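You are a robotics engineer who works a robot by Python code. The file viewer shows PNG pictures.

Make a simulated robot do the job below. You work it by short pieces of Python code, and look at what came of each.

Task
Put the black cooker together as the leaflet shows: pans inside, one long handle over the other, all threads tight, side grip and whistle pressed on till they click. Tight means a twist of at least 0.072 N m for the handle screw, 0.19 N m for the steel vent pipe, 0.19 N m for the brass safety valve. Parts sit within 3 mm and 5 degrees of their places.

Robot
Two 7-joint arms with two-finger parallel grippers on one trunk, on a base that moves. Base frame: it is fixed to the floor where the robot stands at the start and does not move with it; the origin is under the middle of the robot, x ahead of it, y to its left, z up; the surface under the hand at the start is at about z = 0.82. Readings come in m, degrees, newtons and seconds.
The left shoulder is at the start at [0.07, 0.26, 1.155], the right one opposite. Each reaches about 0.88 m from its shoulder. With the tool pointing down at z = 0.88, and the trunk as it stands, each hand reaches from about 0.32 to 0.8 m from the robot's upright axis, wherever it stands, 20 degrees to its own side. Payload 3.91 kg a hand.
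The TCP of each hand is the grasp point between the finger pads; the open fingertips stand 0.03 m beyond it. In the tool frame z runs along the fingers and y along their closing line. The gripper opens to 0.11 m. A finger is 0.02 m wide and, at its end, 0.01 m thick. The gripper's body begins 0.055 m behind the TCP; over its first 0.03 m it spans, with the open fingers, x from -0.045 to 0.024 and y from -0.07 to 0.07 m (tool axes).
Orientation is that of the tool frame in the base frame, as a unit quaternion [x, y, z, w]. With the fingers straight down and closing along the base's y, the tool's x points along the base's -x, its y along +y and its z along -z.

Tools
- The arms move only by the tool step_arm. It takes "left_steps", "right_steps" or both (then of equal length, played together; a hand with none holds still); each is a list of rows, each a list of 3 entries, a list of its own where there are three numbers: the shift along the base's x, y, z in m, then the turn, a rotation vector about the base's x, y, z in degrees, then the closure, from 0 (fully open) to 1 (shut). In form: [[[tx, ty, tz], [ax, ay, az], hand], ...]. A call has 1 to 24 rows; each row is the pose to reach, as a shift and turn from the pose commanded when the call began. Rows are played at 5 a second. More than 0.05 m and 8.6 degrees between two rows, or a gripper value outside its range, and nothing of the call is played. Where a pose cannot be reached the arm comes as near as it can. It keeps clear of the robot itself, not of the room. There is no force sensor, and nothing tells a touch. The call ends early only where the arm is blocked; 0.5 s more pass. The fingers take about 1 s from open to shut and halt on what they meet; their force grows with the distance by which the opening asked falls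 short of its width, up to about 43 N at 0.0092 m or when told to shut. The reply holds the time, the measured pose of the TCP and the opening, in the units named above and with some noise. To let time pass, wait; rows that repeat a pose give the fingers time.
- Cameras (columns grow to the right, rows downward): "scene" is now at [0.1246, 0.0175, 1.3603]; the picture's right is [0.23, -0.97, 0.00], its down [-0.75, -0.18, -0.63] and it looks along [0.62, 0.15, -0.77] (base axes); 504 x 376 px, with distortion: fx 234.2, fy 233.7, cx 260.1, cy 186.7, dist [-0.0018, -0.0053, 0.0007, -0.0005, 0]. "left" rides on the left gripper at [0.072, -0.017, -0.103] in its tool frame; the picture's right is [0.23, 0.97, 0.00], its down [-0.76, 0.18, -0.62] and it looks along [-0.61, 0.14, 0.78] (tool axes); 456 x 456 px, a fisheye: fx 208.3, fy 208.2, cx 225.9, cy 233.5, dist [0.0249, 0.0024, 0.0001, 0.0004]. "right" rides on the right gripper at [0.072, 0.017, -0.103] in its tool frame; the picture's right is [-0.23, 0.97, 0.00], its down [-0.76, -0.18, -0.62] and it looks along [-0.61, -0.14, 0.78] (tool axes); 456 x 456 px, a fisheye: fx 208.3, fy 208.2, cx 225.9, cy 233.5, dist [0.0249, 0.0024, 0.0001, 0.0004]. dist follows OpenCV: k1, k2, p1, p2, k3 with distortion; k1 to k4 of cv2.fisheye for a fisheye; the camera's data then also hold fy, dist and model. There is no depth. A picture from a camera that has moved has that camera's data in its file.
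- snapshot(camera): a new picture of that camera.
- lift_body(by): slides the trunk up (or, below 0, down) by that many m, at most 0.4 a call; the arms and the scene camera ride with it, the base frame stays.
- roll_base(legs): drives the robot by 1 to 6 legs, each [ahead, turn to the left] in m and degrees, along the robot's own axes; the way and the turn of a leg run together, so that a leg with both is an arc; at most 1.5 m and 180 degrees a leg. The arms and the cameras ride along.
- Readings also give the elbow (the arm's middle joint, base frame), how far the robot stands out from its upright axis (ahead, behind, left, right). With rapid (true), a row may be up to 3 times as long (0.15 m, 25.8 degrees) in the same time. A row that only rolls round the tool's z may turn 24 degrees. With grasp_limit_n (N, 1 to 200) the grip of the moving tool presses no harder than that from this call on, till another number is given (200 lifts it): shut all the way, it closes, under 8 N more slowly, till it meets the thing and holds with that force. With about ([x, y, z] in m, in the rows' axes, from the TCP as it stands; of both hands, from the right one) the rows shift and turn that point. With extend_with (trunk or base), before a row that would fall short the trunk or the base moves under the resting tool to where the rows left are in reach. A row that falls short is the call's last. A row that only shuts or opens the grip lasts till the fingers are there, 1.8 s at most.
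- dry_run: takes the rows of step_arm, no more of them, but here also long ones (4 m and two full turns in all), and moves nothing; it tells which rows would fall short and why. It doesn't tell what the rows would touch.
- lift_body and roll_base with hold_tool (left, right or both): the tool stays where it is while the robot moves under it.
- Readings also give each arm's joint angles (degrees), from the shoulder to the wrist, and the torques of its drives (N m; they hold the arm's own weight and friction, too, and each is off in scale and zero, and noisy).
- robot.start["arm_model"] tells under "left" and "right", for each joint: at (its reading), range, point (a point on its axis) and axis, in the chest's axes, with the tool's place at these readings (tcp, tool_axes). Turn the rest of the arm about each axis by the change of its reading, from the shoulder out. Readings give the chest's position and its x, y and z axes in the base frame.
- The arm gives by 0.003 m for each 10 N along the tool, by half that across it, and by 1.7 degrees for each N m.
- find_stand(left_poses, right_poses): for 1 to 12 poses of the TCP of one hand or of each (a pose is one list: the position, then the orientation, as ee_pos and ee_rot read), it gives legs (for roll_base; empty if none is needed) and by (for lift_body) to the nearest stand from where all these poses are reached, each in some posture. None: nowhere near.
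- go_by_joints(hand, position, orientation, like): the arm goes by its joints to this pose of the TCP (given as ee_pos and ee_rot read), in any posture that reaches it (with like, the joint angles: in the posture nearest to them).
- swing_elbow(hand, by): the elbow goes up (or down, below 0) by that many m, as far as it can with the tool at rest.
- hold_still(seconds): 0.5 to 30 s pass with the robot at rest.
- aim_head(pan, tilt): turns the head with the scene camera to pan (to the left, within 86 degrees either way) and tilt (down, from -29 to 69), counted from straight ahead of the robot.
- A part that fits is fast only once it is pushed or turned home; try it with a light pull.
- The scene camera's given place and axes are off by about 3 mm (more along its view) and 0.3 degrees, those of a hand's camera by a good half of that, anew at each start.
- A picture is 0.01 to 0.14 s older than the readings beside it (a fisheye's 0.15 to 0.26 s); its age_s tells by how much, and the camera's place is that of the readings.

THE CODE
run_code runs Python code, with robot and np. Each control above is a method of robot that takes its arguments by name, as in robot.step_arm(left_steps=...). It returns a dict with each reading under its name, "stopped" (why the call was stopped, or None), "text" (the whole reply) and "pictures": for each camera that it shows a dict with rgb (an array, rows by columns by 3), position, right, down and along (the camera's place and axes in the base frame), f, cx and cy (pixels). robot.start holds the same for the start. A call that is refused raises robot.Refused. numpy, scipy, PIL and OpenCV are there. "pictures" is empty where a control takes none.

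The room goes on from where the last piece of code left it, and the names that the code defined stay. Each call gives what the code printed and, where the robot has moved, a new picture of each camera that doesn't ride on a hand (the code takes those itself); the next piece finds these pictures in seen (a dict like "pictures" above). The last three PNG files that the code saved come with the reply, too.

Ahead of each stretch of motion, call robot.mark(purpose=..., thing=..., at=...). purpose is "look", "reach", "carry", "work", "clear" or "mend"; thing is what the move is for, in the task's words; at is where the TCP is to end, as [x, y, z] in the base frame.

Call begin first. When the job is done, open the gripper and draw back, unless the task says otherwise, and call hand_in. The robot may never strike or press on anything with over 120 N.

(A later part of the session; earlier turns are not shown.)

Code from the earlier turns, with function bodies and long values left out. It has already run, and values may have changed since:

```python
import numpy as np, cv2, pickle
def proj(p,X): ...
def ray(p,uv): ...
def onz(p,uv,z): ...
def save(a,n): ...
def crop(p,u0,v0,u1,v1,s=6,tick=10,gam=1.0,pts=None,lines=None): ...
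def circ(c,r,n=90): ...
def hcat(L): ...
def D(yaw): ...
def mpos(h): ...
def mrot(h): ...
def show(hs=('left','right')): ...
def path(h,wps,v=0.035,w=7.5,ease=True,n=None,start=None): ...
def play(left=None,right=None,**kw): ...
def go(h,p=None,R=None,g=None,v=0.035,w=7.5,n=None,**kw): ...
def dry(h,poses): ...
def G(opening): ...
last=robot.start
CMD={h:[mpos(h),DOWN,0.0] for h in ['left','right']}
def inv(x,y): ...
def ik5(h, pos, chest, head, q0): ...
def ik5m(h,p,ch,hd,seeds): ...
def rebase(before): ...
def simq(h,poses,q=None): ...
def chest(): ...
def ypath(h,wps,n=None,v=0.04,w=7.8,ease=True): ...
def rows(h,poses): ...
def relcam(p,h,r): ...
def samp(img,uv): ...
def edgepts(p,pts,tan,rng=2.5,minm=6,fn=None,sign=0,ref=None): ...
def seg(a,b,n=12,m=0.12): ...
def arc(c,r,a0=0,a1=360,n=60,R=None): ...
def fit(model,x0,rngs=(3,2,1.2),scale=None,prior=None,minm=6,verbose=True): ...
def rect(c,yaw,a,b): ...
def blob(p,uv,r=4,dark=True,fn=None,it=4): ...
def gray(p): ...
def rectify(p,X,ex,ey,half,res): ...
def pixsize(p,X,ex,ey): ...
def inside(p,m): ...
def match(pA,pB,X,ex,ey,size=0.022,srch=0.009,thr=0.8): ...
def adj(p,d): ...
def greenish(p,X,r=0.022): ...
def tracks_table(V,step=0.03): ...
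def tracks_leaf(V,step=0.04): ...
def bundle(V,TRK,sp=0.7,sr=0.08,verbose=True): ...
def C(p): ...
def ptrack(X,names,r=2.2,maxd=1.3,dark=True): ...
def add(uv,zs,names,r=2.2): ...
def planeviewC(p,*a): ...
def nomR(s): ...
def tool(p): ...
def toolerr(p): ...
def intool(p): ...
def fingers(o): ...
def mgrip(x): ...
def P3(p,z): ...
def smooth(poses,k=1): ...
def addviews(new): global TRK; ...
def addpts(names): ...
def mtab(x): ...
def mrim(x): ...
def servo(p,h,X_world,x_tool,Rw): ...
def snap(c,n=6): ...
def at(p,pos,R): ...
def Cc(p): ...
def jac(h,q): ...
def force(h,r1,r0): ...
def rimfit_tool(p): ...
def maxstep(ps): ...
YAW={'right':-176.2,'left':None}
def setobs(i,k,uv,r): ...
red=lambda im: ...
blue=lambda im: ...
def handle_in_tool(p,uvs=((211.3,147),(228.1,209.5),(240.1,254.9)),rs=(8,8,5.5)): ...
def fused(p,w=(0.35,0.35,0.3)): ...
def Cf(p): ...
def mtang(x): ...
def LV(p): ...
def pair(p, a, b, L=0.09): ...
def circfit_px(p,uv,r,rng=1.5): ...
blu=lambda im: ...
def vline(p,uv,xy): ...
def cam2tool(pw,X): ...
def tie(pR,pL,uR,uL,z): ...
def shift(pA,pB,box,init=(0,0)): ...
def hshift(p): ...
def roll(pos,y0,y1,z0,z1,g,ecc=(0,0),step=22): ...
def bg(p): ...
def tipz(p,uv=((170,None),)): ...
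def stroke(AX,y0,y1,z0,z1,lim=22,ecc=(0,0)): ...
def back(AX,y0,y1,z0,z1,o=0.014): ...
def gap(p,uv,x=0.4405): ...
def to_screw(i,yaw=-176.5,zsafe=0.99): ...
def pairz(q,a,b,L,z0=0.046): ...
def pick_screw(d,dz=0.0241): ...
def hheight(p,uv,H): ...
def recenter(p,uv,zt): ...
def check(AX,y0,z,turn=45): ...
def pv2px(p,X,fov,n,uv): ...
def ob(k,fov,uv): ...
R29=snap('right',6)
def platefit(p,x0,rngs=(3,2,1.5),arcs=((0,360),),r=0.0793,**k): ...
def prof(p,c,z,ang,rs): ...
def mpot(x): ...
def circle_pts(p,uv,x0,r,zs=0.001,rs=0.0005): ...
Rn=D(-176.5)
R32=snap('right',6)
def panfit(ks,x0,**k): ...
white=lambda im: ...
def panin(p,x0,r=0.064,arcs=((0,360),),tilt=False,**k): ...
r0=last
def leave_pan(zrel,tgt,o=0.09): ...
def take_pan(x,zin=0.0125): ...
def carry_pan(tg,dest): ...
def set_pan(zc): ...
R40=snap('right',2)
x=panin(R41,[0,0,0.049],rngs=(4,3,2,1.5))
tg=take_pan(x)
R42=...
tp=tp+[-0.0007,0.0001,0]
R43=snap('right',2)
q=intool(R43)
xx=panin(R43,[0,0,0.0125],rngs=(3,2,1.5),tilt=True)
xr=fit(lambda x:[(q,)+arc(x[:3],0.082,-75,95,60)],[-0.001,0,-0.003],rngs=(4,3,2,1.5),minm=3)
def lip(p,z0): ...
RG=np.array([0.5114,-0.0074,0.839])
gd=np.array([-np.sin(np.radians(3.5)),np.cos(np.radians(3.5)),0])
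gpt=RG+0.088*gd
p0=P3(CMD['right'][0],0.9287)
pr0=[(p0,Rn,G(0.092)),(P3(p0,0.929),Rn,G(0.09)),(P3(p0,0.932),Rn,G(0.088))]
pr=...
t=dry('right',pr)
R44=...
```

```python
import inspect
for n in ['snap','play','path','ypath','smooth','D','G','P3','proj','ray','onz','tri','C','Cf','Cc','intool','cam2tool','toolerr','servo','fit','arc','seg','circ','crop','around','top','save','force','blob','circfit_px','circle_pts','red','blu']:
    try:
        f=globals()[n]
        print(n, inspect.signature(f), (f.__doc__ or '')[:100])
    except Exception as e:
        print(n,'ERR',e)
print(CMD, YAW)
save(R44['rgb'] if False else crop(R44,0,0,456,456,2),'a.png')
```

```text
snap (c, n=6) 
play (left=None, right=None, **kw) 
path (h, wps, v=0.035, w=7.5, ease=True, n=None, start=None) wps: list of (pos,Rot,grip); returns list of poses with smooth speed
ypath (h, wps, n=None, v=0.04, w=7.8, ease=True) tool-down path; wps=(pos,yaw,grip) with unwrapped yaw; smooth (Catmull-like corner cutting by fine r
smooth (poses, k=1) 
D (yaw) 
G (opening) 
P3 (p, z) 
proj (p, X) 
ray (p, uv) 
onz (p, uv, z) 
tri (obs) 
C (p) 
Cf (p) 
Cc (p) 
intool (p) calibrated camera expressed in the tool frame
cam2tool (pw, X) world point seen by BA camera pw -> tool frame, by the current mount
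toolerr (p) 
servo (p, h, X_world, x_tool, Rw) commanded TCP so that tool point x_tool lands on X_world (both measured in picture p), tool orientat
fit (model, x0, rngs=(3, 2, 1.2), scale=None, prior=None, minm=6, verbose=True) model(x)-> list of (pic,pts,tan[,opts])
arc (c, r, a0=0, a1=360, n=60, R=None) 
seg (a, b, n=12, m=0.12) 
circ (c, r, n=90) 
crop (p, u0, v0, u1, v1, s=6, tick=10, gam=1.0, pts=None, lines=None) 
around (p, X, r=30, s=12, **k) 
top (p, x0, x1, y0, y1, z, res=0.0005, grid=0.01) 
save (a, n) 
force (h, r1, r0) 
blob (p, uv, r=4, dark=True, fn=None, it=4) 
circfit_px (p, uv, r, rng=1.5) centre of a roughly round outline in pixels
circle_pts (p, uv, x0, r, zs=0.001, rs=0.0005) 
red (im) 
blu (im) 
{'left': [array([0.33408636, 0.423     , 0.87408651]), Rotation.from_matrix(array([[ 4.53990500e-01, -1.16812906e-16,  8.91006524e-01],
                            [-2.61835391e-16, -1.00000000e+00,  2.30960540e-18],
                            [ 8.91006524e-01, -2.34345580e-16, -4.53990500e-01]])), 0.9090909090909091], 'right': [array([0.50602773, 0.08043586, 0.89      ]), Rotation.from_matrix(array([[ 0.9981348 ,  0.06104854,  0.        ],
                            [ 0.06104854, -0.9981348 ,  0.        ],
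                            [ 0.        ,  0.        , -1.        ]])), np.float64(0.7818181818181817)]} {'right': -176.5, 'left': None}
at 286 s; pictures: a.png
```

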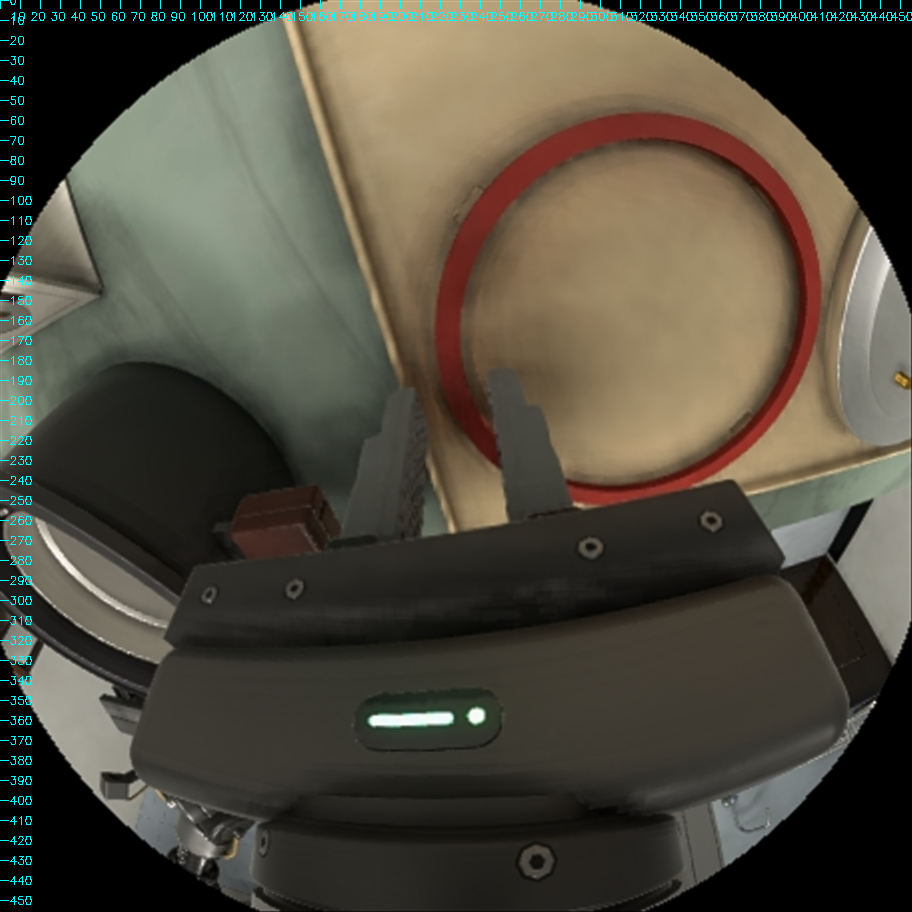

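```python
save(crop(R44,300,50,420,200,7,gam=0.7),'a.png')
save(crop(R44,200,60,300,260,5,gam=0.7),'b.png')
q=intool(R44)
print({k:(np.round(v,4) if k!='rgb' and hasattr(v,'shape') else None) for k,v in q.items() if k!='rgb'})
print(q.keys())
```

```text
{'position': array([ 0.0738,  0.0153, -0.106 ]), 'right': array([-0.2282,  0.9736, -0.0045]), 'down': array([-0.7606, -0.1812, -0.6234]), 'along': array([-0.6078, -0.1389,  0.7819]), 'f': None, 'cx': None, 'cy': None, 'fy': None, 'dist': array([0.0249, 0.0024, 0.0001, 0.0004]), 'model': None, 'age_s': None, 'cam': None, 'cmd': None, 'read': None}
dict_keys(['position', 'right', 'down', 'along', 'f', 'cx', 'cy', 'fy', 'dist', 'model', 'age_s', 'rgb', 'cam', 'cmd', 'read'])
at 286 s; pictures: a.png, b.png
```

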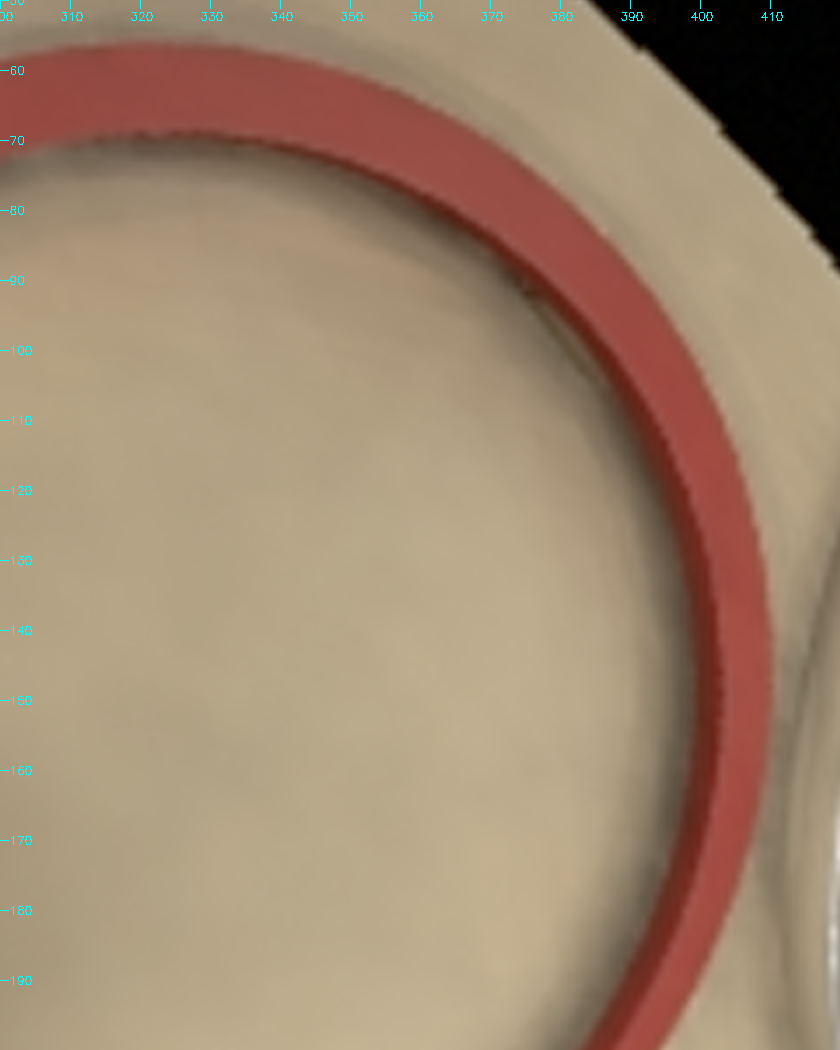

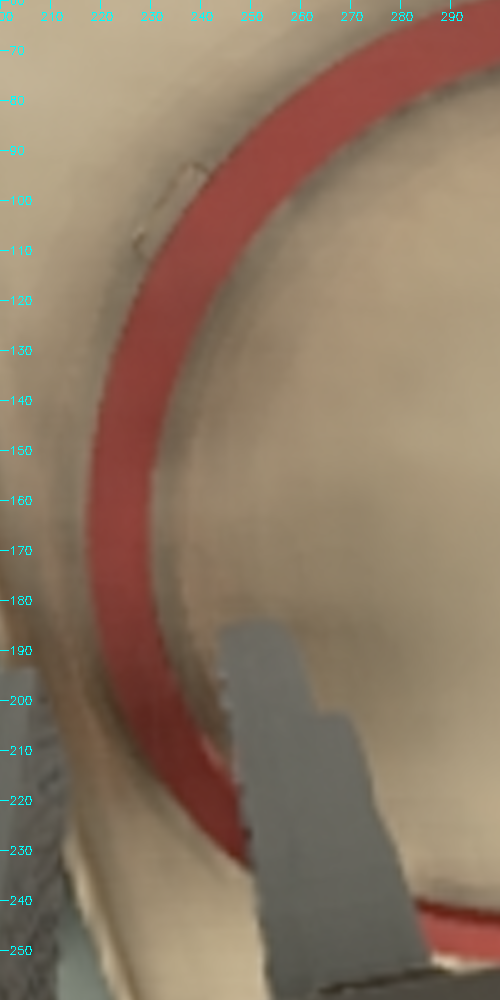

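```python
import cv2
from scipy.ndimage import map_coordinates
from scipy.optimize import least_squares
pw=Cc(R44)
print(pw['position'],C(R44)['position'],Cf(R44)['position'])
im=R44['rgb'].astype(float)
def prof(p,c,a,z,rs,ch):
    X=np.array([[c[0]+r*np.cos(a),c[1]+r*np.sin(a),z] for r in rs])
    uv=proj(p,X)
    return map_coordinates(ch,[uv[:,1],uv[:,0]],order=3),uv
c=np.array([0.5114,-0.0074]);z=0.839
rs=np.arange(0.070,0.103,0.0002)
RG=im[...,0]-im[...,1]
outer=[];inner=[];innertop=[]
for ad in range(-130,100,5):
    a=np.radians(ad)
    v,uv=prof(pw,c,a,z,rs,RG/(im.sum(2)+1)*3)
    g=np.gradient(v)
    io=np.argmin(g*(rs>0.088)); ii=np.argmax(g*(rs<0.088))
    vr,_=prof(pw,c,a,z,rs,im[...,0])
    gr=np.gradient(vr); it=np.argmax(gr*((rs>0.079)&(rs<0.087)))
    print(ad,round(rs[ii],4),round(rs[it],4),round(rs[io],4),np.round(uv[io],1))
```

```text
[0.5806506  0.06968612 0.9960264 ] [0.58422347 0.06981448 0.9958292 ] [0.58255438 0.06961311 0.99590215]
-130 0.08 0.086 0.0954 [380.6 217.5]
-125 0.0796 0.086 0.0948 [385.3 211.8]
-120 0.0796 0.0858 0.0946 [389.8 206. ]
-115 0.0794 0.0856 0.0946 [394.  199.9]
-110 0.0794 0.0852 0.0944 [397.7 193.4]
-105 0.0794 0.0852 0.0946 [401.2 186.8]
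-100 0.0792 0.0852 0.0944 [404.  179.7]
-95 0.0792 0.0848 0.0942 [406.3 172.5]
-90 0.0786 0.0842 0.0944 [408.4 165. ]
-85 0.0786 0.084 0.094 [409.5 157.4]
-80 0.079 0.0842 0.094 [410.3 149.5]
-75 0.079 0.0836 0.0938 [410.3 141.7]
-70 0.079 0.0836 0.0932 [409.4 133.8]
-65 0.0788 0.0836 0.093 [408.1 125.9]
-60 0.079 0.0828 0.0926 [406.  118.2]
-55 0.0788 0.0826 0.0926 [403.4 110.4]
-50 0.0792 0.0826 0.0922 [399.8 103. ]
-45 0.0796 0.0822 0.092 [395.6  95.8]
-40 0.0798 0.0822 0.0916 [390.5  89.1]
-35 0.0796 0.082 0.0914 [384.9  82.7]
-30 0.0802 0.0816 0.0914 [378.6  76.6]
-25 0.08 0.0816 0.0912 [371.5  71.3]
-20 0.0802 0.0814 0.0912 [363.8  66.5]
-15 0.0802 0.0812 0.0912 [355.4  62.5]
-10 0.0804 0.0814 0.091 [346.5  59.6]
-5 0.0806 0.0816 0.091 [337.2  57.5]
0 0.0808 0.0816 0.091 [327.5  56.3]
5 0.0808 0.0816 0.091 [317.5  56.3]
10 0.0812 0.0812 0.091 [307.3  57.4]
15 0.0816 0.081 0.091 [297.2  59.6]
20 0.0818 0.0812 0.0914 [286.9  62.5]
25 0.0818 0.0808 0.0916 [277.   66.9]
30 0.0818 0.0812 0.0918 [267.4  72.3]
35 0.082 0.0812 0.0918 [258.6  79. ]
40 0.0822 0.0818 0.0922 [250.1  86.3]
45 0.0826 0.0834 0.0924 [242.5  94.5]
50 0.0826 0.0826 0.0924 [236.1 103.6]
55 0.083 0.0822 0.0928 [230.2 113. ]
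60 0.083 0.083 0.0928 [225.8 123. ]
65 0.0834 0.0826 0.093 [222.1 133. ]
70 0.0836 0.0844 0.0932 [219.6 143.2]
75 0.0842 0.0828 0.093 [218.5 153.3]
80 0.084 0.0854 0.0936 [217.4 163.1]
85 0.0842 0.0826 0.0936 [218.  172.6]
90 0.0844 0.0848 0.0938 [219.2 181.8]
95 0.0842 0.0852 0.0944 [220.7 190.6]
at 286 s; pictures: none, as the robot has not moved
```

```python
def ringpts(p,c,z,angs,rs=np.arange(0.070,0.105,0.0002),Rm=None):
    im=p['rgb'].astype(float); ch=(im[...,0]-im[...,1])/(im.sum(2)+1)*3
    out=[]
    for ad in angs:
        v,uv=prof(p,c,np.radians(ad),z,rs,ch)
        g=np.gradient(v); io=np.argmin(g*(rs>0.087))
        if v.max()>0.35: out.append(uv[io])
    return np.array(out)
UVo=ringpts(pw,c,0.839,range(-130,100,4))
q=intool(R44)
def fitcirc(p,UV,z,x0):
    X=np.array([onz(p,u,z) for u in UV])
    r=least_squares(lambda x:np.hypot(X[:,0]-x[0],X[:,1]-x[1])-x[2],x0)
    return r.x,np.std(r.fun)
for z in (0.049,0.051,0.053):
    print(z,fitcirc(q,UVo,z,[0,0.089,0.094]))
for nm,pp in (('Cc',Cc(R44)),('Cf',Cf(R44)),('C',C(R44))):
    print(nm,fitcirc(pp,UVo,0.839,[0.51,0,0.094]))
# tray rim
for uv in [(143,10),(165,85),(186,150),(197,185)]:
    print(uv,onz(Cf(R44),uv,0.837))
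save(crop(R44,160,100,260,260,6,gam=0.7),'a.png')
```

```text
0.049 (array([-0.00169661,  0.08683348,  0.09275226]), np.float64(0.00025399009896748975))
0.051 (array([-0.00267095,  0.08775652,  0.09394886]), np.float64(0.0002572668325276075))
0.053 (array([-0.00364529,  0.08867957,  0.09514546]), np.float64(0.00026054356608772554))
Cc (array([ 0.50871917, -0.00732004,  0.09394886]), np.float64(0.0002572668325276043))
Cf (array([ 0.51072418, -0.00673896,  0.09367809]), np.float64(0.0002484363772968323))
C (array([ 0.51232761, -0.00656817,  0.09368406]), np.float64(0.0002505949311530779))
(143, 10) [0.65938651 0.11332624 0.837     ]
(165, 85) [0.59717179 0.11034    0.837     ]
(186, 150) [0.54447458 0.10716498 0.837     ]
(197, 185) [0.51300547 0.10580237 0.837     ]
at 286 s; pictures: a.png
```

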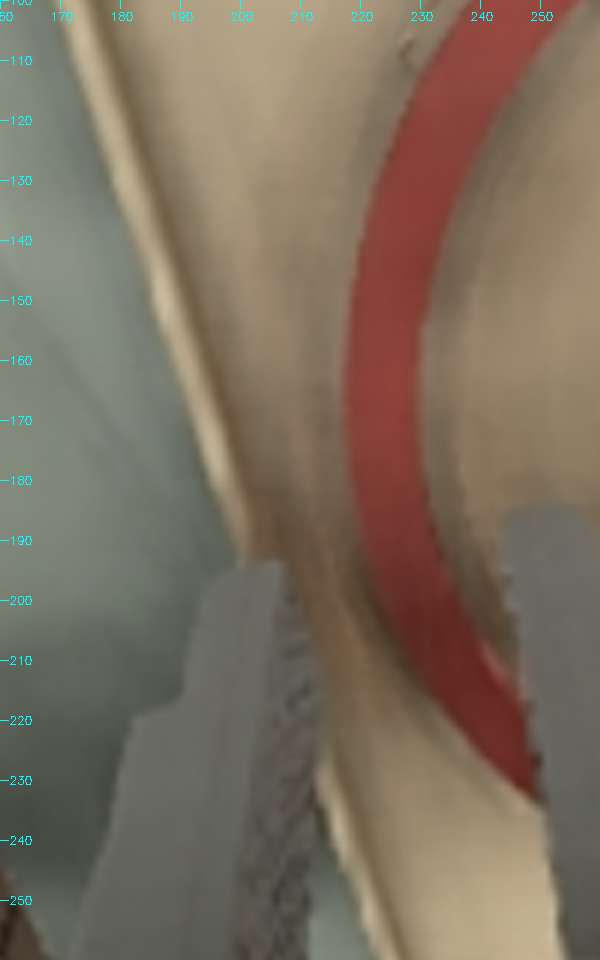

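```python
g1=np.array([0.5033,0.0814,0.8645])
robot.mark(purpose='reach',thing='red ring',at=g1.tolist())
ps=path('right',[(P3(g1,0.876),D(-176.5),G(0.017)),(g1,D(-176.5),G(0.017))],v=0.01)
print(len(ps))
r0=play(right=ps); show('right')
R45=snap('right')
q=intool(R45)
UV=ringpts(Cc(R45),[0.5087,-0.0073],0.839,range(-130,70,4))
for z in (0.0235,0.0255,0.0275): print(z,fitcirc(q,UV,z,[0,0.089,0.094]))
save(crop(R45,170,130,330,290,6,gam=0.7),'a.png')
```

```text
5
Traceback (most recent call last):
  File "code103", line 5, in <module>
    r0=play(right=ps); show('right')
                       ~~~~^^^^^^^^^
KeyError: 'r_ee_rot'
at 287 s; pictures: scene
```

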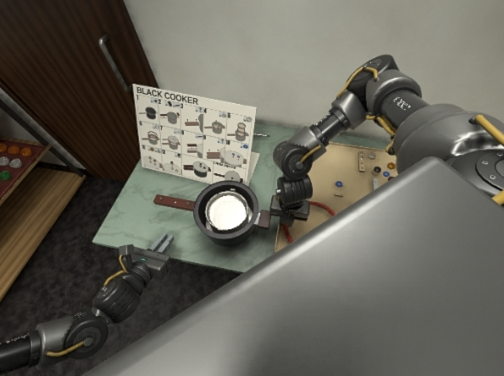

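```python
show(['right'])
R45=snap('right')
q=intool(R45)
UV=ringpts(Cc(R45),[0.5087,-0.0073],0.839,range(-130,70,4))
for z in (0.0235,0.0255,0.0275): print(z,fitcirc(q,UV,z,[0,0.089,0.094]))
save(crop(R45,170,130,330,290,6,gam=0.7),'a.png')
print(r0.keys())
```

```text
right pos [0.5052 0.081  0.8644] err(mm) [ 1.9 -0.4 -0.1] rerr [ 0.11  0.12 -0.06] yaw -176.6 open 0.0164
   q [69.9, 40.0, -121.1, 119.2, -56.2, -34.0, 25.9] tq [15.72, 3.91, 4.53, 3.1, 0.23, 0.08, 0.2]
   t 286.9 stopped None chest [0.0843, 0.036, 1.3632] base [0.0865, 0.0341, 46.4]
0.0235 (array([0.00550227, 0.08976177, 0.0909455 ]), np.float64(0.002397621100975823))
0.0255 (array([0.00444727, 0.09091175, 0.09234978]), np.float64(0.0024346424519196457))
0.0275 (array([0.00339227, 0.09206173, 0.09375405]), np.float64(0.0024716638028657403))
dict_keys(['stopped', 'text', 'clock', 'left_ee_pos', 'left_ee_rot', 'left_opening', 'left_joint angles', 'left_joint torques', 'left_elbow', 'right_ee_pos', 'right_ee_rot', 'right_opening', 'right_joint angles', 'right_joint torques', 'right_elbow', "right joints allow a turn about the tool's z of", 'trunk travel left (down, up)', 'robot x, y, heading', 'stands out', 'chest position', 'chest axes', 'head pan, tilt', 'pictures'])
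at 287 s; pictures: a.png
```

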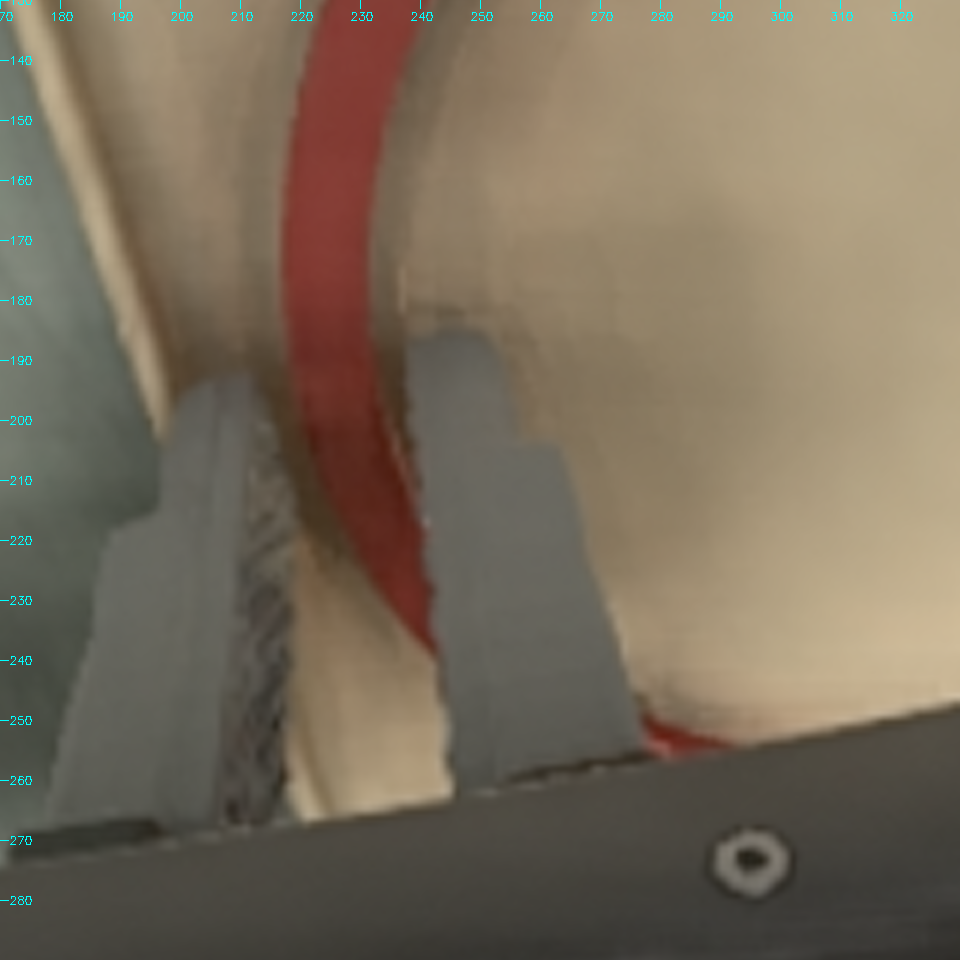

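```python
def fitcirc(p,UV,z,x0):
    X=np.array([onz(p,u,z) for u in UV])
    f=lambda x:np.hypot(X[:,0]-x[0],X[:,1]-x[1])-x[2]
    r=least_squares(f,x0,loss='cauchy',f_scale=0.0004)
    return np.round(r.x,4),round(float(np.median(np.abs(r.fun))),5),int((np.abs(r.fun)>0.001).sum())
for z in (0.0235,0.0255,0.0275): print(z,fitcirc(q,UV,z,[0,0.089,0.094]))
save(crop(R45,0,0,456,456,2,pts=UV),'a.png')
```

```text
0.0235 (array([0.0021, 0.0874, 0.0919]), 0.00029, 9)
0.0255 (array([0.001 , 0.0885, 0.0933]), 0.00029, 9)
0.0275 (array([-0.0001,  0.0896,  0.0947]), 0.00029, 9)
Traceback (most recent call last):
  File "code105", line 7, in <module>
    save(crop(R45,0,0,456,456,2,pts=UV),'a.png')
         ~~~~^^^^^^^^^^^^^^^^^^^^^^^^^^
ValueError: cannot reshape array of size 100 into shape (3)
at 287 s; pictures: none, as the robot has not moved
```

```python
g1b=g1+np.array([0.0005,0.0003,-0.0002])
robot.mark(purpose='reach',thing='red ring',at=g1b.tolist())
r=play(right=[(g1b,D(-176.5),G(0.010)),(g1b,D(-176.5),G(0.003))]); show(['right'])
up=np.array([0.512,0.078,0.905])
robot.mark(purpose='carry',thing='red ring',at=up.tolist())
r=play(right=path('right',[(P3(g1b,0.88),D(-176.5),G(0.003)),(up,D(-176.5),G(0.003))],v=0.012)); show(['right'])
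R46=snap('right')
save(crop(R46,150,20,456,300,3),'a.png')
```

```text
right pos [0.5054 0.0811 0.8643] err(mm) [ 1.6 -0.6 -0. ] rerr [0.11 0.12 0.05] yaw -176.4 open 0.0094
   q [69.9, 40.0, -121.1, 119.2, -56.2, -33.9, 25.8] tq [15.85, 3.28, 4.45, 2.93, 0.17, 0.07, 0.23]
   t 288.1 stopped None chest [0.0842, 0.036, 1.3632] base [0.0865, 0.0341, 46.4]
right pos [0.513  0.078  0.9041] err(mm) [ 1.   0.  -0.9] rerr [-0.11 -0.12 -0.06] yaw -176.6 open 0.0094
   q [75.7, 41.7, -121.4, 125.1, -60.6, -31.4, 30.9] tq [15.73, 2.34, 4.71, 2.67, 0.16, 0.14, 0.22]
   t 290.0 stopped None chest [0.0855, 0.036, 1.3659] base [0.0865, 0.0341, 46.4]
at 290 s; pictures: scene, a.png
```

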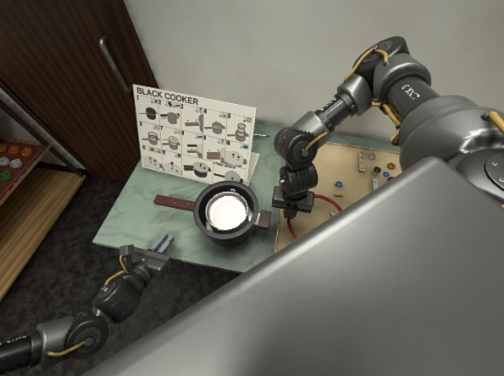

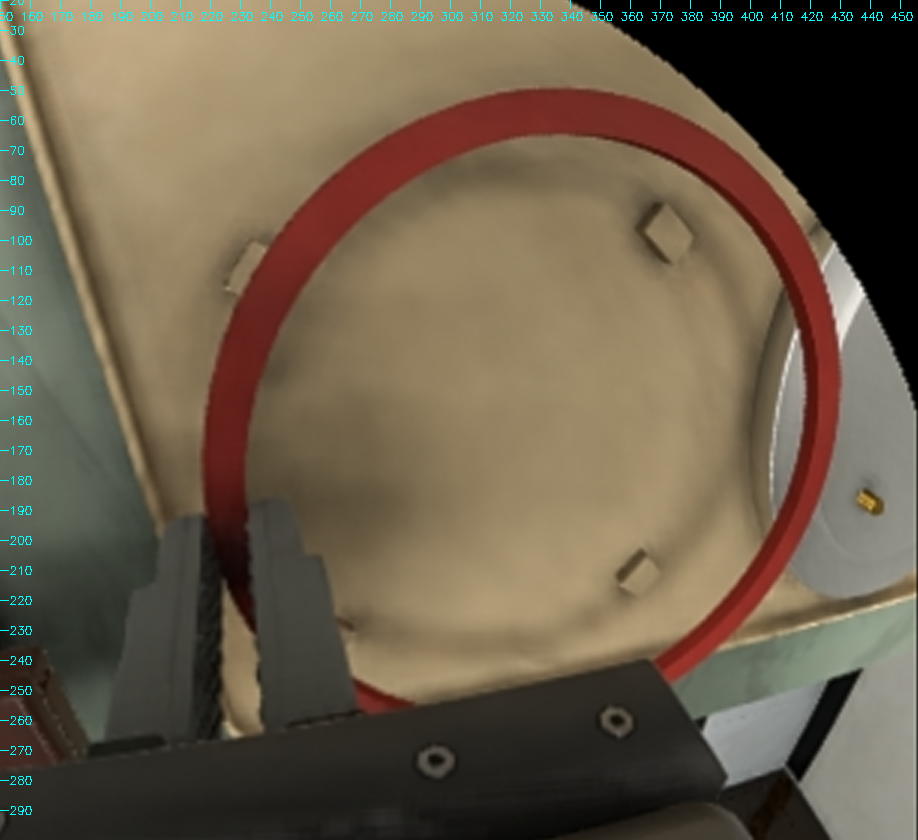

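```python
from scipy.spatial.transform import Rotation as Rot
def ring3(p,x0,r=0.0938,angs=range(-150,150,4),sgn=1,verbose=True,fixtilt=False):
    """outer top edge of ring in p's frame; x=(cx,cy,cz,ax,ay deg)"""
    im=p['rgb'].astype(float); ch=(im[...,0]-im[...,1])/(im.sum(2)+1)*3
    x=np.array(x0,float)
    def pts(x,a,rr):
        Rm=Rot.from_rotvec([x[3],x[4],0],degrees=True)
        return Rm.apply(np.c_[rr*np.cos(a),rr*np.sin(a),0*rr])+x[:3]
    for w in (0.006,0.003):
        UV=[]
        rs=np.arange(r-w,r+w,0.0001)
        for ad in angs:
            uv=proj(p,pts(x,np.radians(ad)*np.ones(len(rs)),rs))
            if uv.min()<2 or uv[:,0].max()>im.shape[1]-3 or uv[:,1].max()>im.shape[0]-3: continue
            v=map_coordinates(ch,[uv[:,1],uv[:,0]],order=3); g=np.gradient(v); i=np.argmin(g)
            if v[:i+1].max()>0.45 and v[i:].min()<0.35 and 3<i<len(rs)-4: UV.append(uv[i])
        UV=np.array(UV)
        rays=np.array([ray(p,u) for u in UV])
        def res(y):
            if fixtilt: y=np.r_[y[:3],x0[3:]]
            Rm=Rot.from_rotvec([y[3],y[4],0],degrees=True); n=Rm.apply([0,0,1])
            t=((y[:3]-p['position'])@n)/(rays@n); X=p['position']+rays*t[:,None]
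            return np.linalg.norm(X-y[:3],axis=1)-r
        s=least_squares(res,x,loss='cauchy',f_scale=0.0003,x_scale=[.001,.001,.001,1,1]); x=s.x
    if verbose: print(np.round(x[:3],4),np.round(x[3:],2),len(UV),'med',round(float(np.median(np.abs(s.fun)))*1000,2))
    return x,pts(x,np.radians(np.arange(0,361,3)),r*np.ones(121))
print(ray(q,(100,100)))
for P in (R45,R46):
    x,L=ring3(intool(P),[0.0005,0.089,0.026,0,0],angs=range(-70,200,4))
save(crop(intool(R46),150,20,456,300,3,lines=[L]),'a.png')
```

```text
[ 0.14511291 -0.49773057  0.85510615]
[0.0003 0.0886 0.0268] [-0.64  0.47] 56 med 0.09
[-0.0011  0.0888  0.026 ] [-0.31  0.19] 56 med 0.11
at 290 s; pictures: a.png
```

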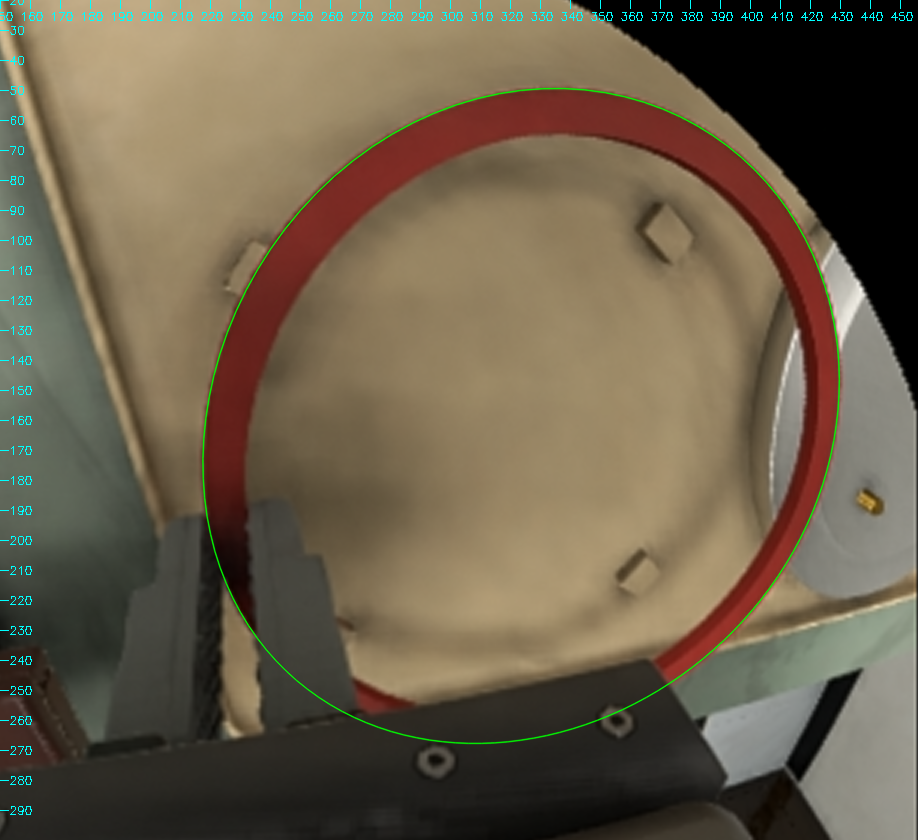

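```python
Rn=D(-176.5); gr=G(0.003)
ringT=np.array([-0.001,0.0888,0.026])
h1=np.array([0.4640,0.2643,0])-Rn.apply(ringT); h1[2]=0.974
print(h1)
ps=path('right',[(np.array([0.525,0.092,0.955]),Rn,gr),(np.array([0.517,0.14,0.987]),Rn,gr),(np.array([0.468,0.325,0.987]),Rn,gr),(h1,Rn,gr)],v=0.03)
ps=smooth(ps,1)
print(len(ps)); print(np.round([p[0] for p in ps],3))
d=dry('right',ps)
```

```text
[0.45957702 0.35299542 0.974     ]
13
[[0.515 0.081 0.917]
 [0.52  0.09  0.94 ]
 [0.522 0.105 0.961]
 [0.519 0.127 0.976]
 [0.513 0.153 0.985]
 [0.506 0.18  0.987]
 [0.499 0.208 0.987]
 [0.492 0.236 0.987]
 [0.484 0.264 0.987]
 [0.477 0.292 0.987]
 [0.47  0.318 0.985]
 [0.464 0.339 0.98 ]
 [0.46  0.353 0.974]]
at 290 s; pictures: scene
```

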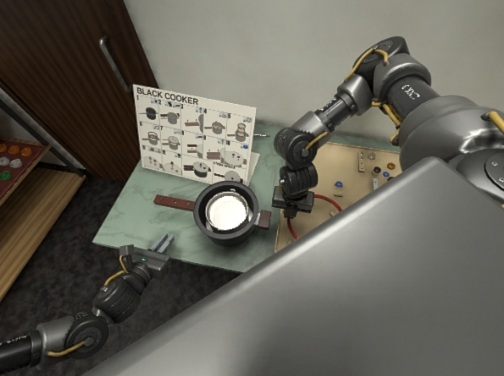

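```python
print(d if not isinstance(d,dict) else d.get('text'))
```

```text
every row is in reach
at 290 s; pictures: none, as the robot has not moved
```

```python
robot.mark(purpose='carry',thing='red ring',at=h1.tolist())
r=play(right=ps); show(['right'])
R47=snap('right'); L47=snap('left')
x,L=ring3(intool(R47),[0.0005,0.089,0.026,0,0],angs=range(-70,200,4))
save(crop(intool(R47),150,20,456,300,3,gam=0.6),'a.png')
save(crop(L47,200,100,456,330,4,gam=0.6),'b.png')
```

```text
right pos [0.4607 0.3519 0.9739] err(mm) [ 1.1 -1.1 -0.1] rerr [-0.11 -0.12 -0.06] yaw -176.6 open 0.0094
   q [86.2, 5.0, -111.3, 89.4, -68.6, -3.5, 37.3] tq [22.73, 0.94, 6.95, -0.03, 0.22, 0.11, 0.27]
   t 293.2 stopped None chest [0.0855, 0.0359, 1.366] base [0.0865, 0.0341, 46.4]
[-0.0007  0.0877  0.0237] [ 0.2  -0.79] 55 med 0.19
at 293 s; pictures: scene, a.png, b.png
```

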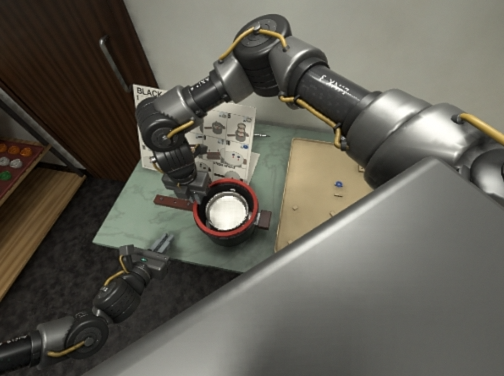

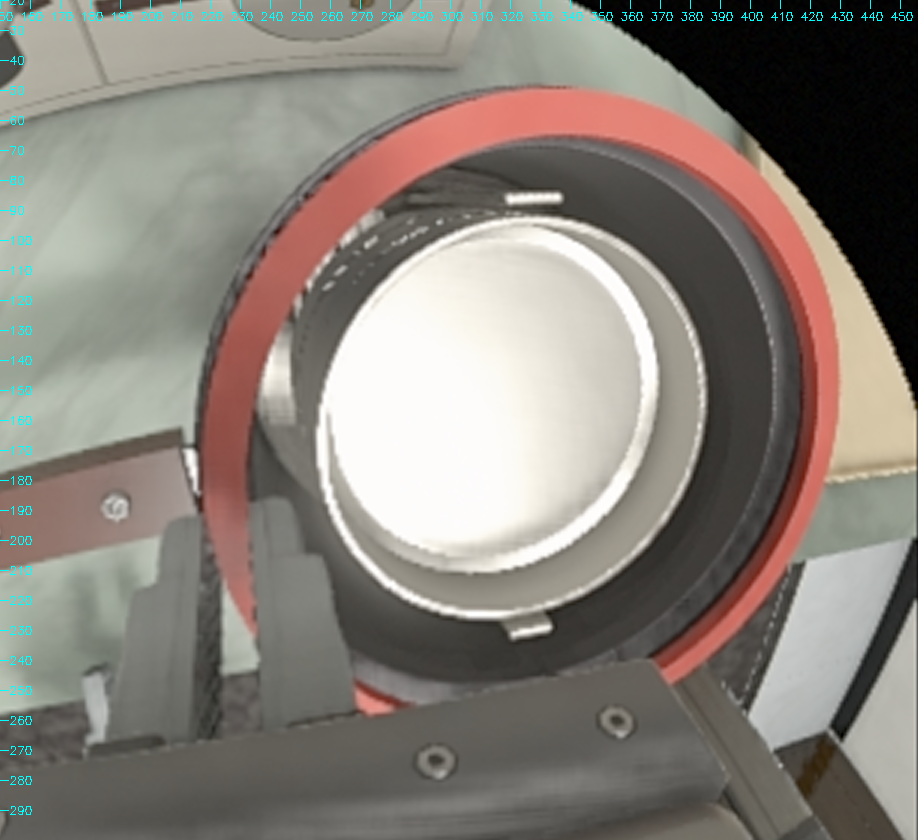

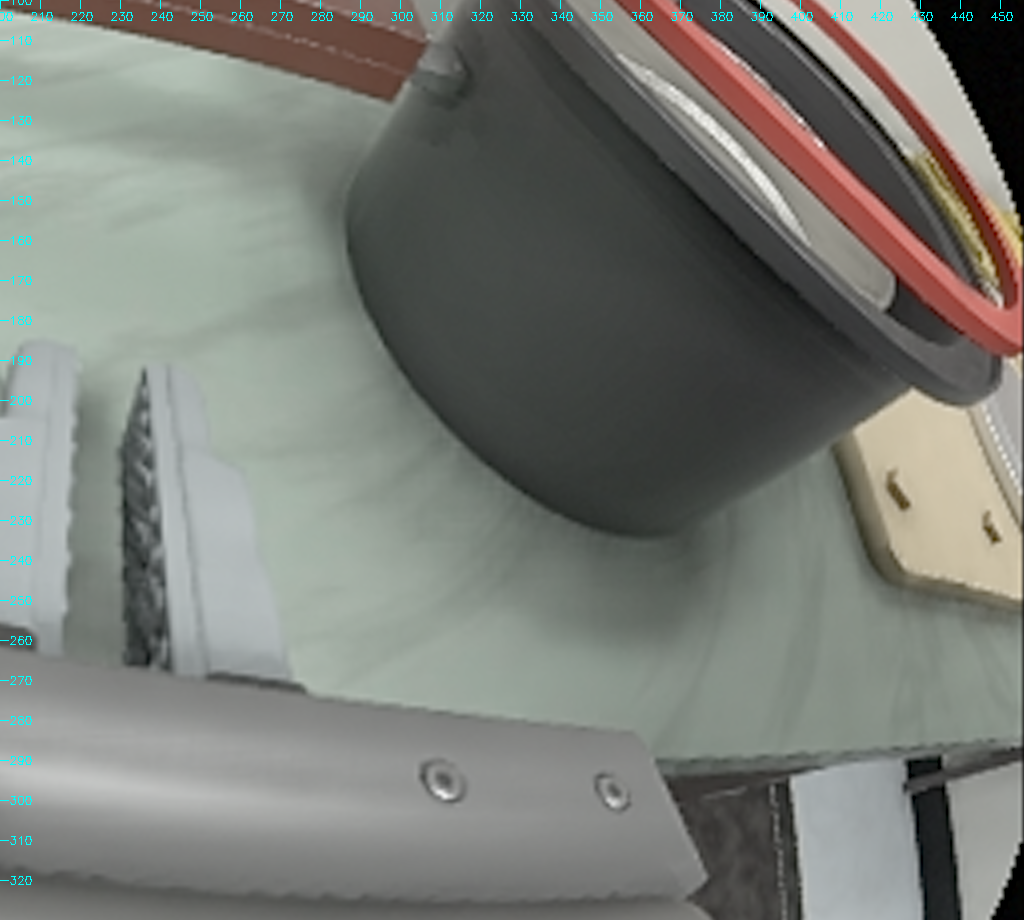

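```python
q=intool(R47)
xx=fit(lambda x:[(q,)+arc(np.r_[x[:2],0.0435],0.082,10,175,60)],np.array([-0.001,0.0888]),minm=3)
print(xx)
xx=xx[0] if isinstance(xx,tuple) else xx
xo=fit(lambda x:[(q,)+arc(np.r_[x[:2],0.039],0.0965,-75,-5,30),(q,)+arc(np.r_[x[:2],0.0435],0.082,10,175,60)],np.array([-0.001,0.0888]),minm=3)
print(xo)
xo=xo[0] if isinstance(xo,tuple) else xo
Ls=[circ(np.r_[xo[:2],0.0435],0.082),circ(np.r_[xo[:2],0.039],0.0965)]
save(hcat([crop(q,205,35,345,200,5,gam=0.6),crop(q,205,35,345,200,5,gam=0.6,lines=Ls)]),'a.png')
save(hcat([crop(q,320,35,440,260,4,gam=0.6),crop(q,320,35,440,260,4,gam=0.6,lines=Ls)]),'b.png')
save(crop(L47,260,0,456,210,5,gam=0.6),'c.png')
```

```text
59/60:-0.01~0.16
[-0.00089752  0.08886768]
29/30:0.00~0.21 60/60:-0.01~0.16
[-0.0008545   0.08883516]
at 293 s; pictures: a.png, b.png, c.png
```

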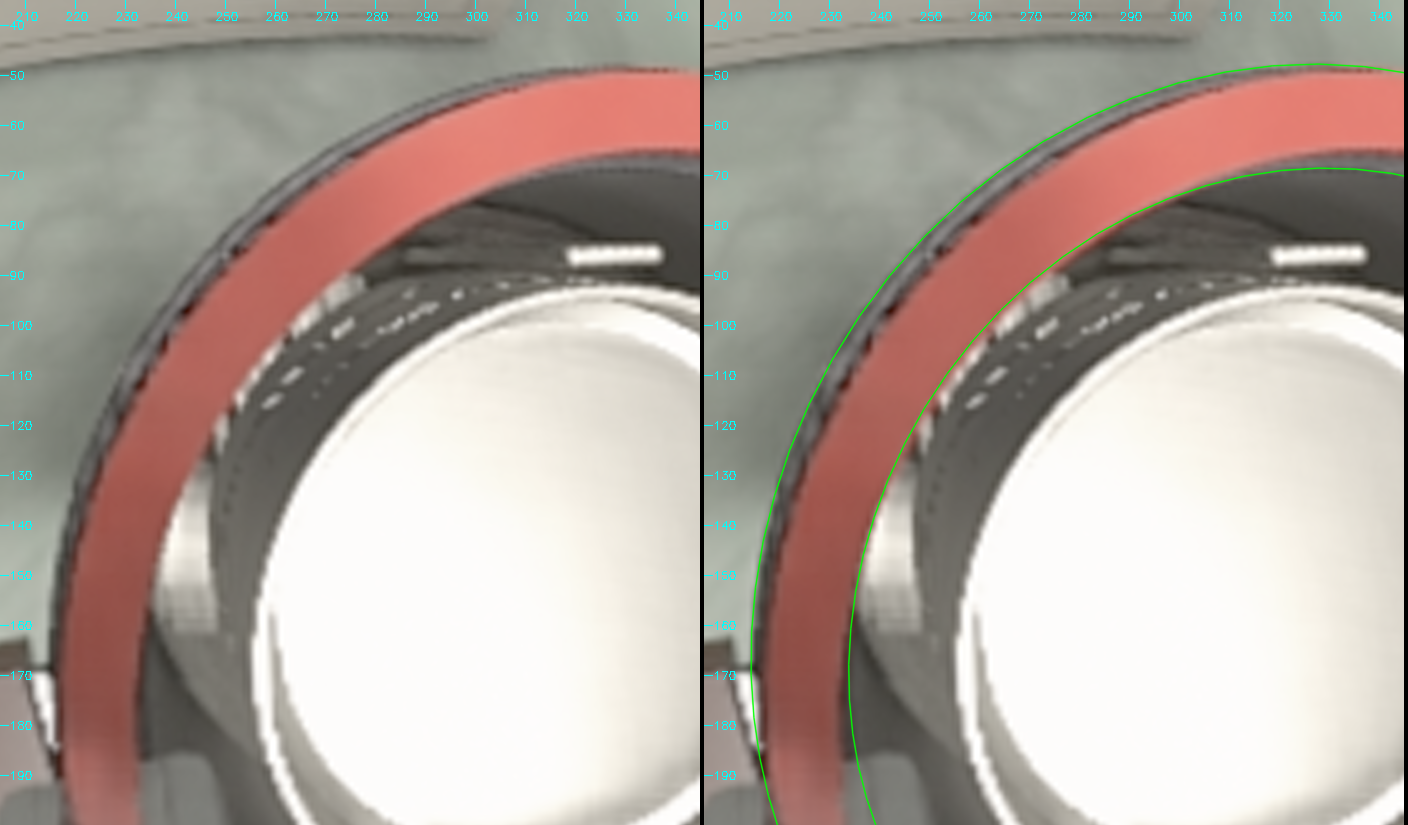

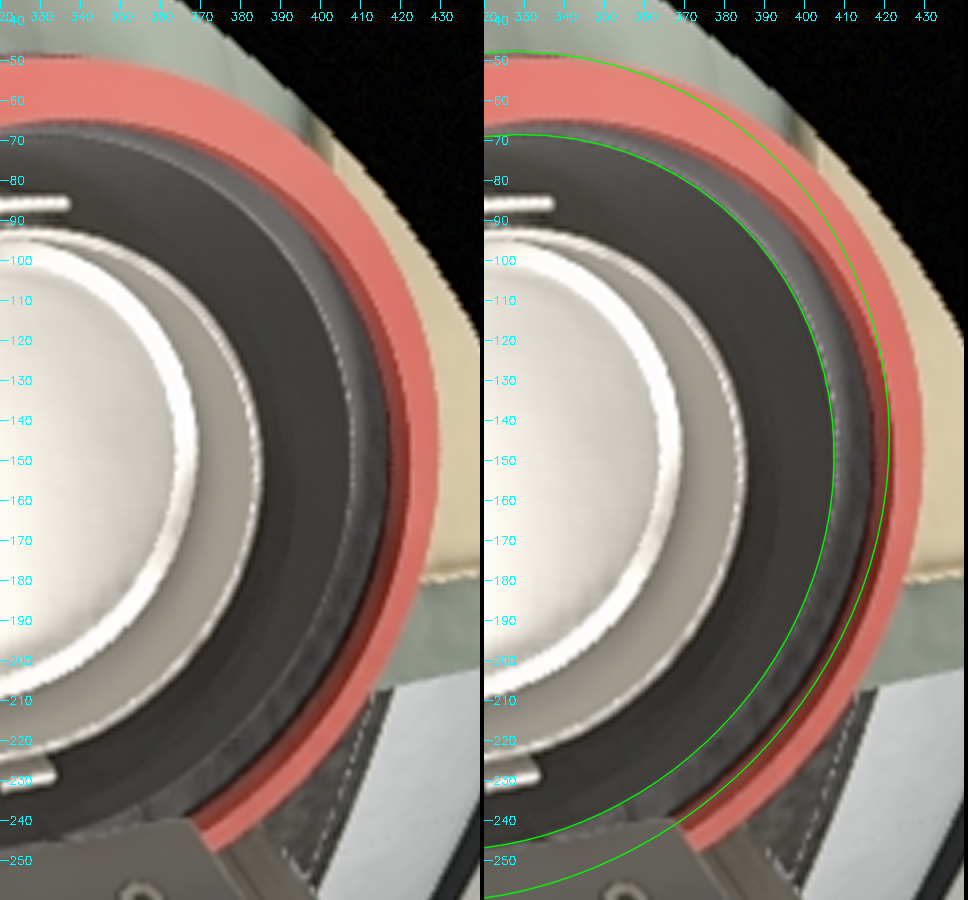

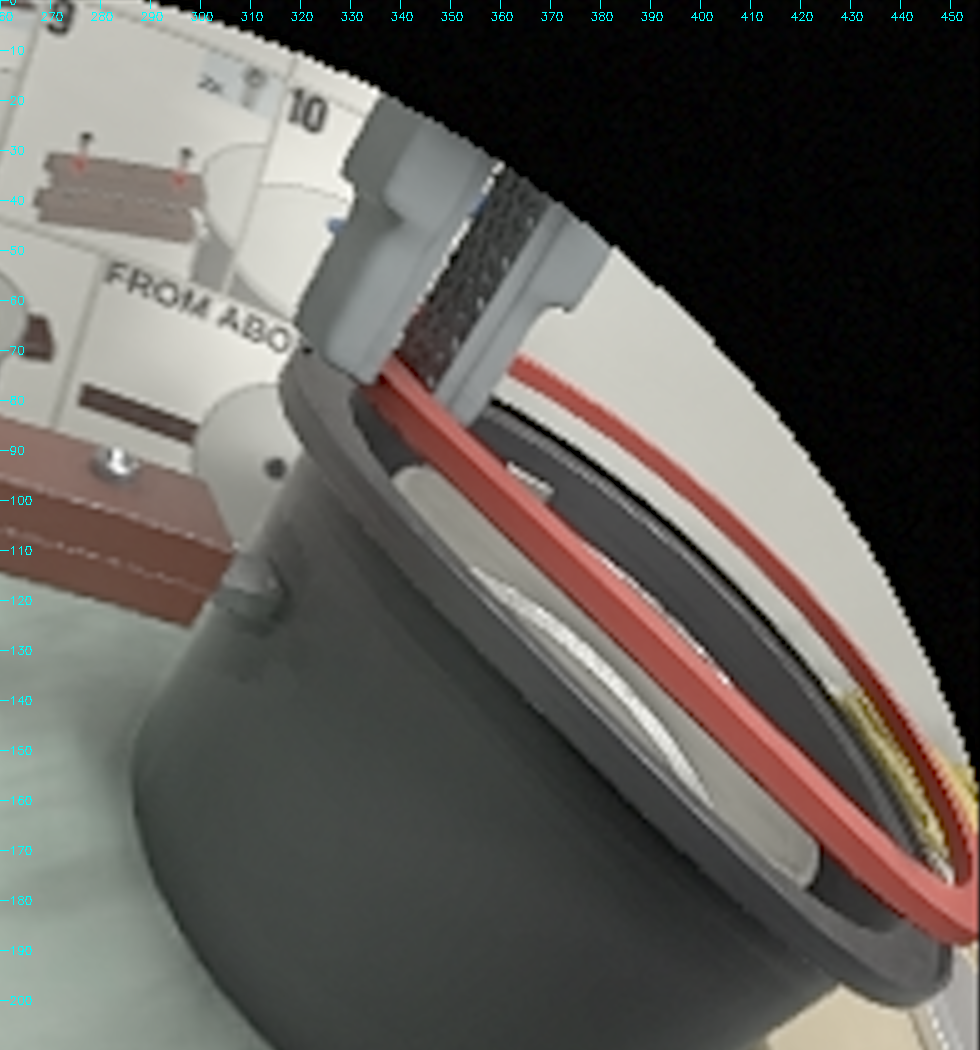

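```python
h2=h1+np.array([0.0001,0,0]); h2[2]=0.9633
robot.mark(purpose='carry',thing='red ring',at=h2.tolist())
r0=r
r=play(right=[(P3(h2,z),Rn,gr) for z in (0.970,0.9665,0.9645,0.9633)]); show(['right'])
print(force('right',r,r0))
R48=snap('right'); L48=snap('left')
x,L=ring3(intool(R48),[0.0005,0.089,0.026,0,0],angs=range(-70,200,4))
save(crop(intool(R48),190,30,456,280,4,gam=0.6),'a.png')
save(crop(L48,300,40,456,210,6,gam=0.6),'b.png')
```

```text
right pos [0.4614 0.3541 0.9631] err(mm) [ 1.7  1.1 -0.2] rerr [-0.11 -0.12 -0.06] yaw -176.6 open 0.0094
   q [85.1, 4.7, -111.8, 88.1, -67.8, -4.1, 36.4] tq [22.1, 0.27, 6.62, -0.13, 0.16, 0.1, 0.17]
   t 294.2 stopped None chest [0.0854, 0.0362, 1.366] base [0.0865, 0.0341, 46.4]
[-0.4  0.1 -1.4]
[-0.0009  0.0875  0.0217] [ 1.76 -0.27] 53 med 0.19
at 294 s; pictures: scene, a.png, b.png
```

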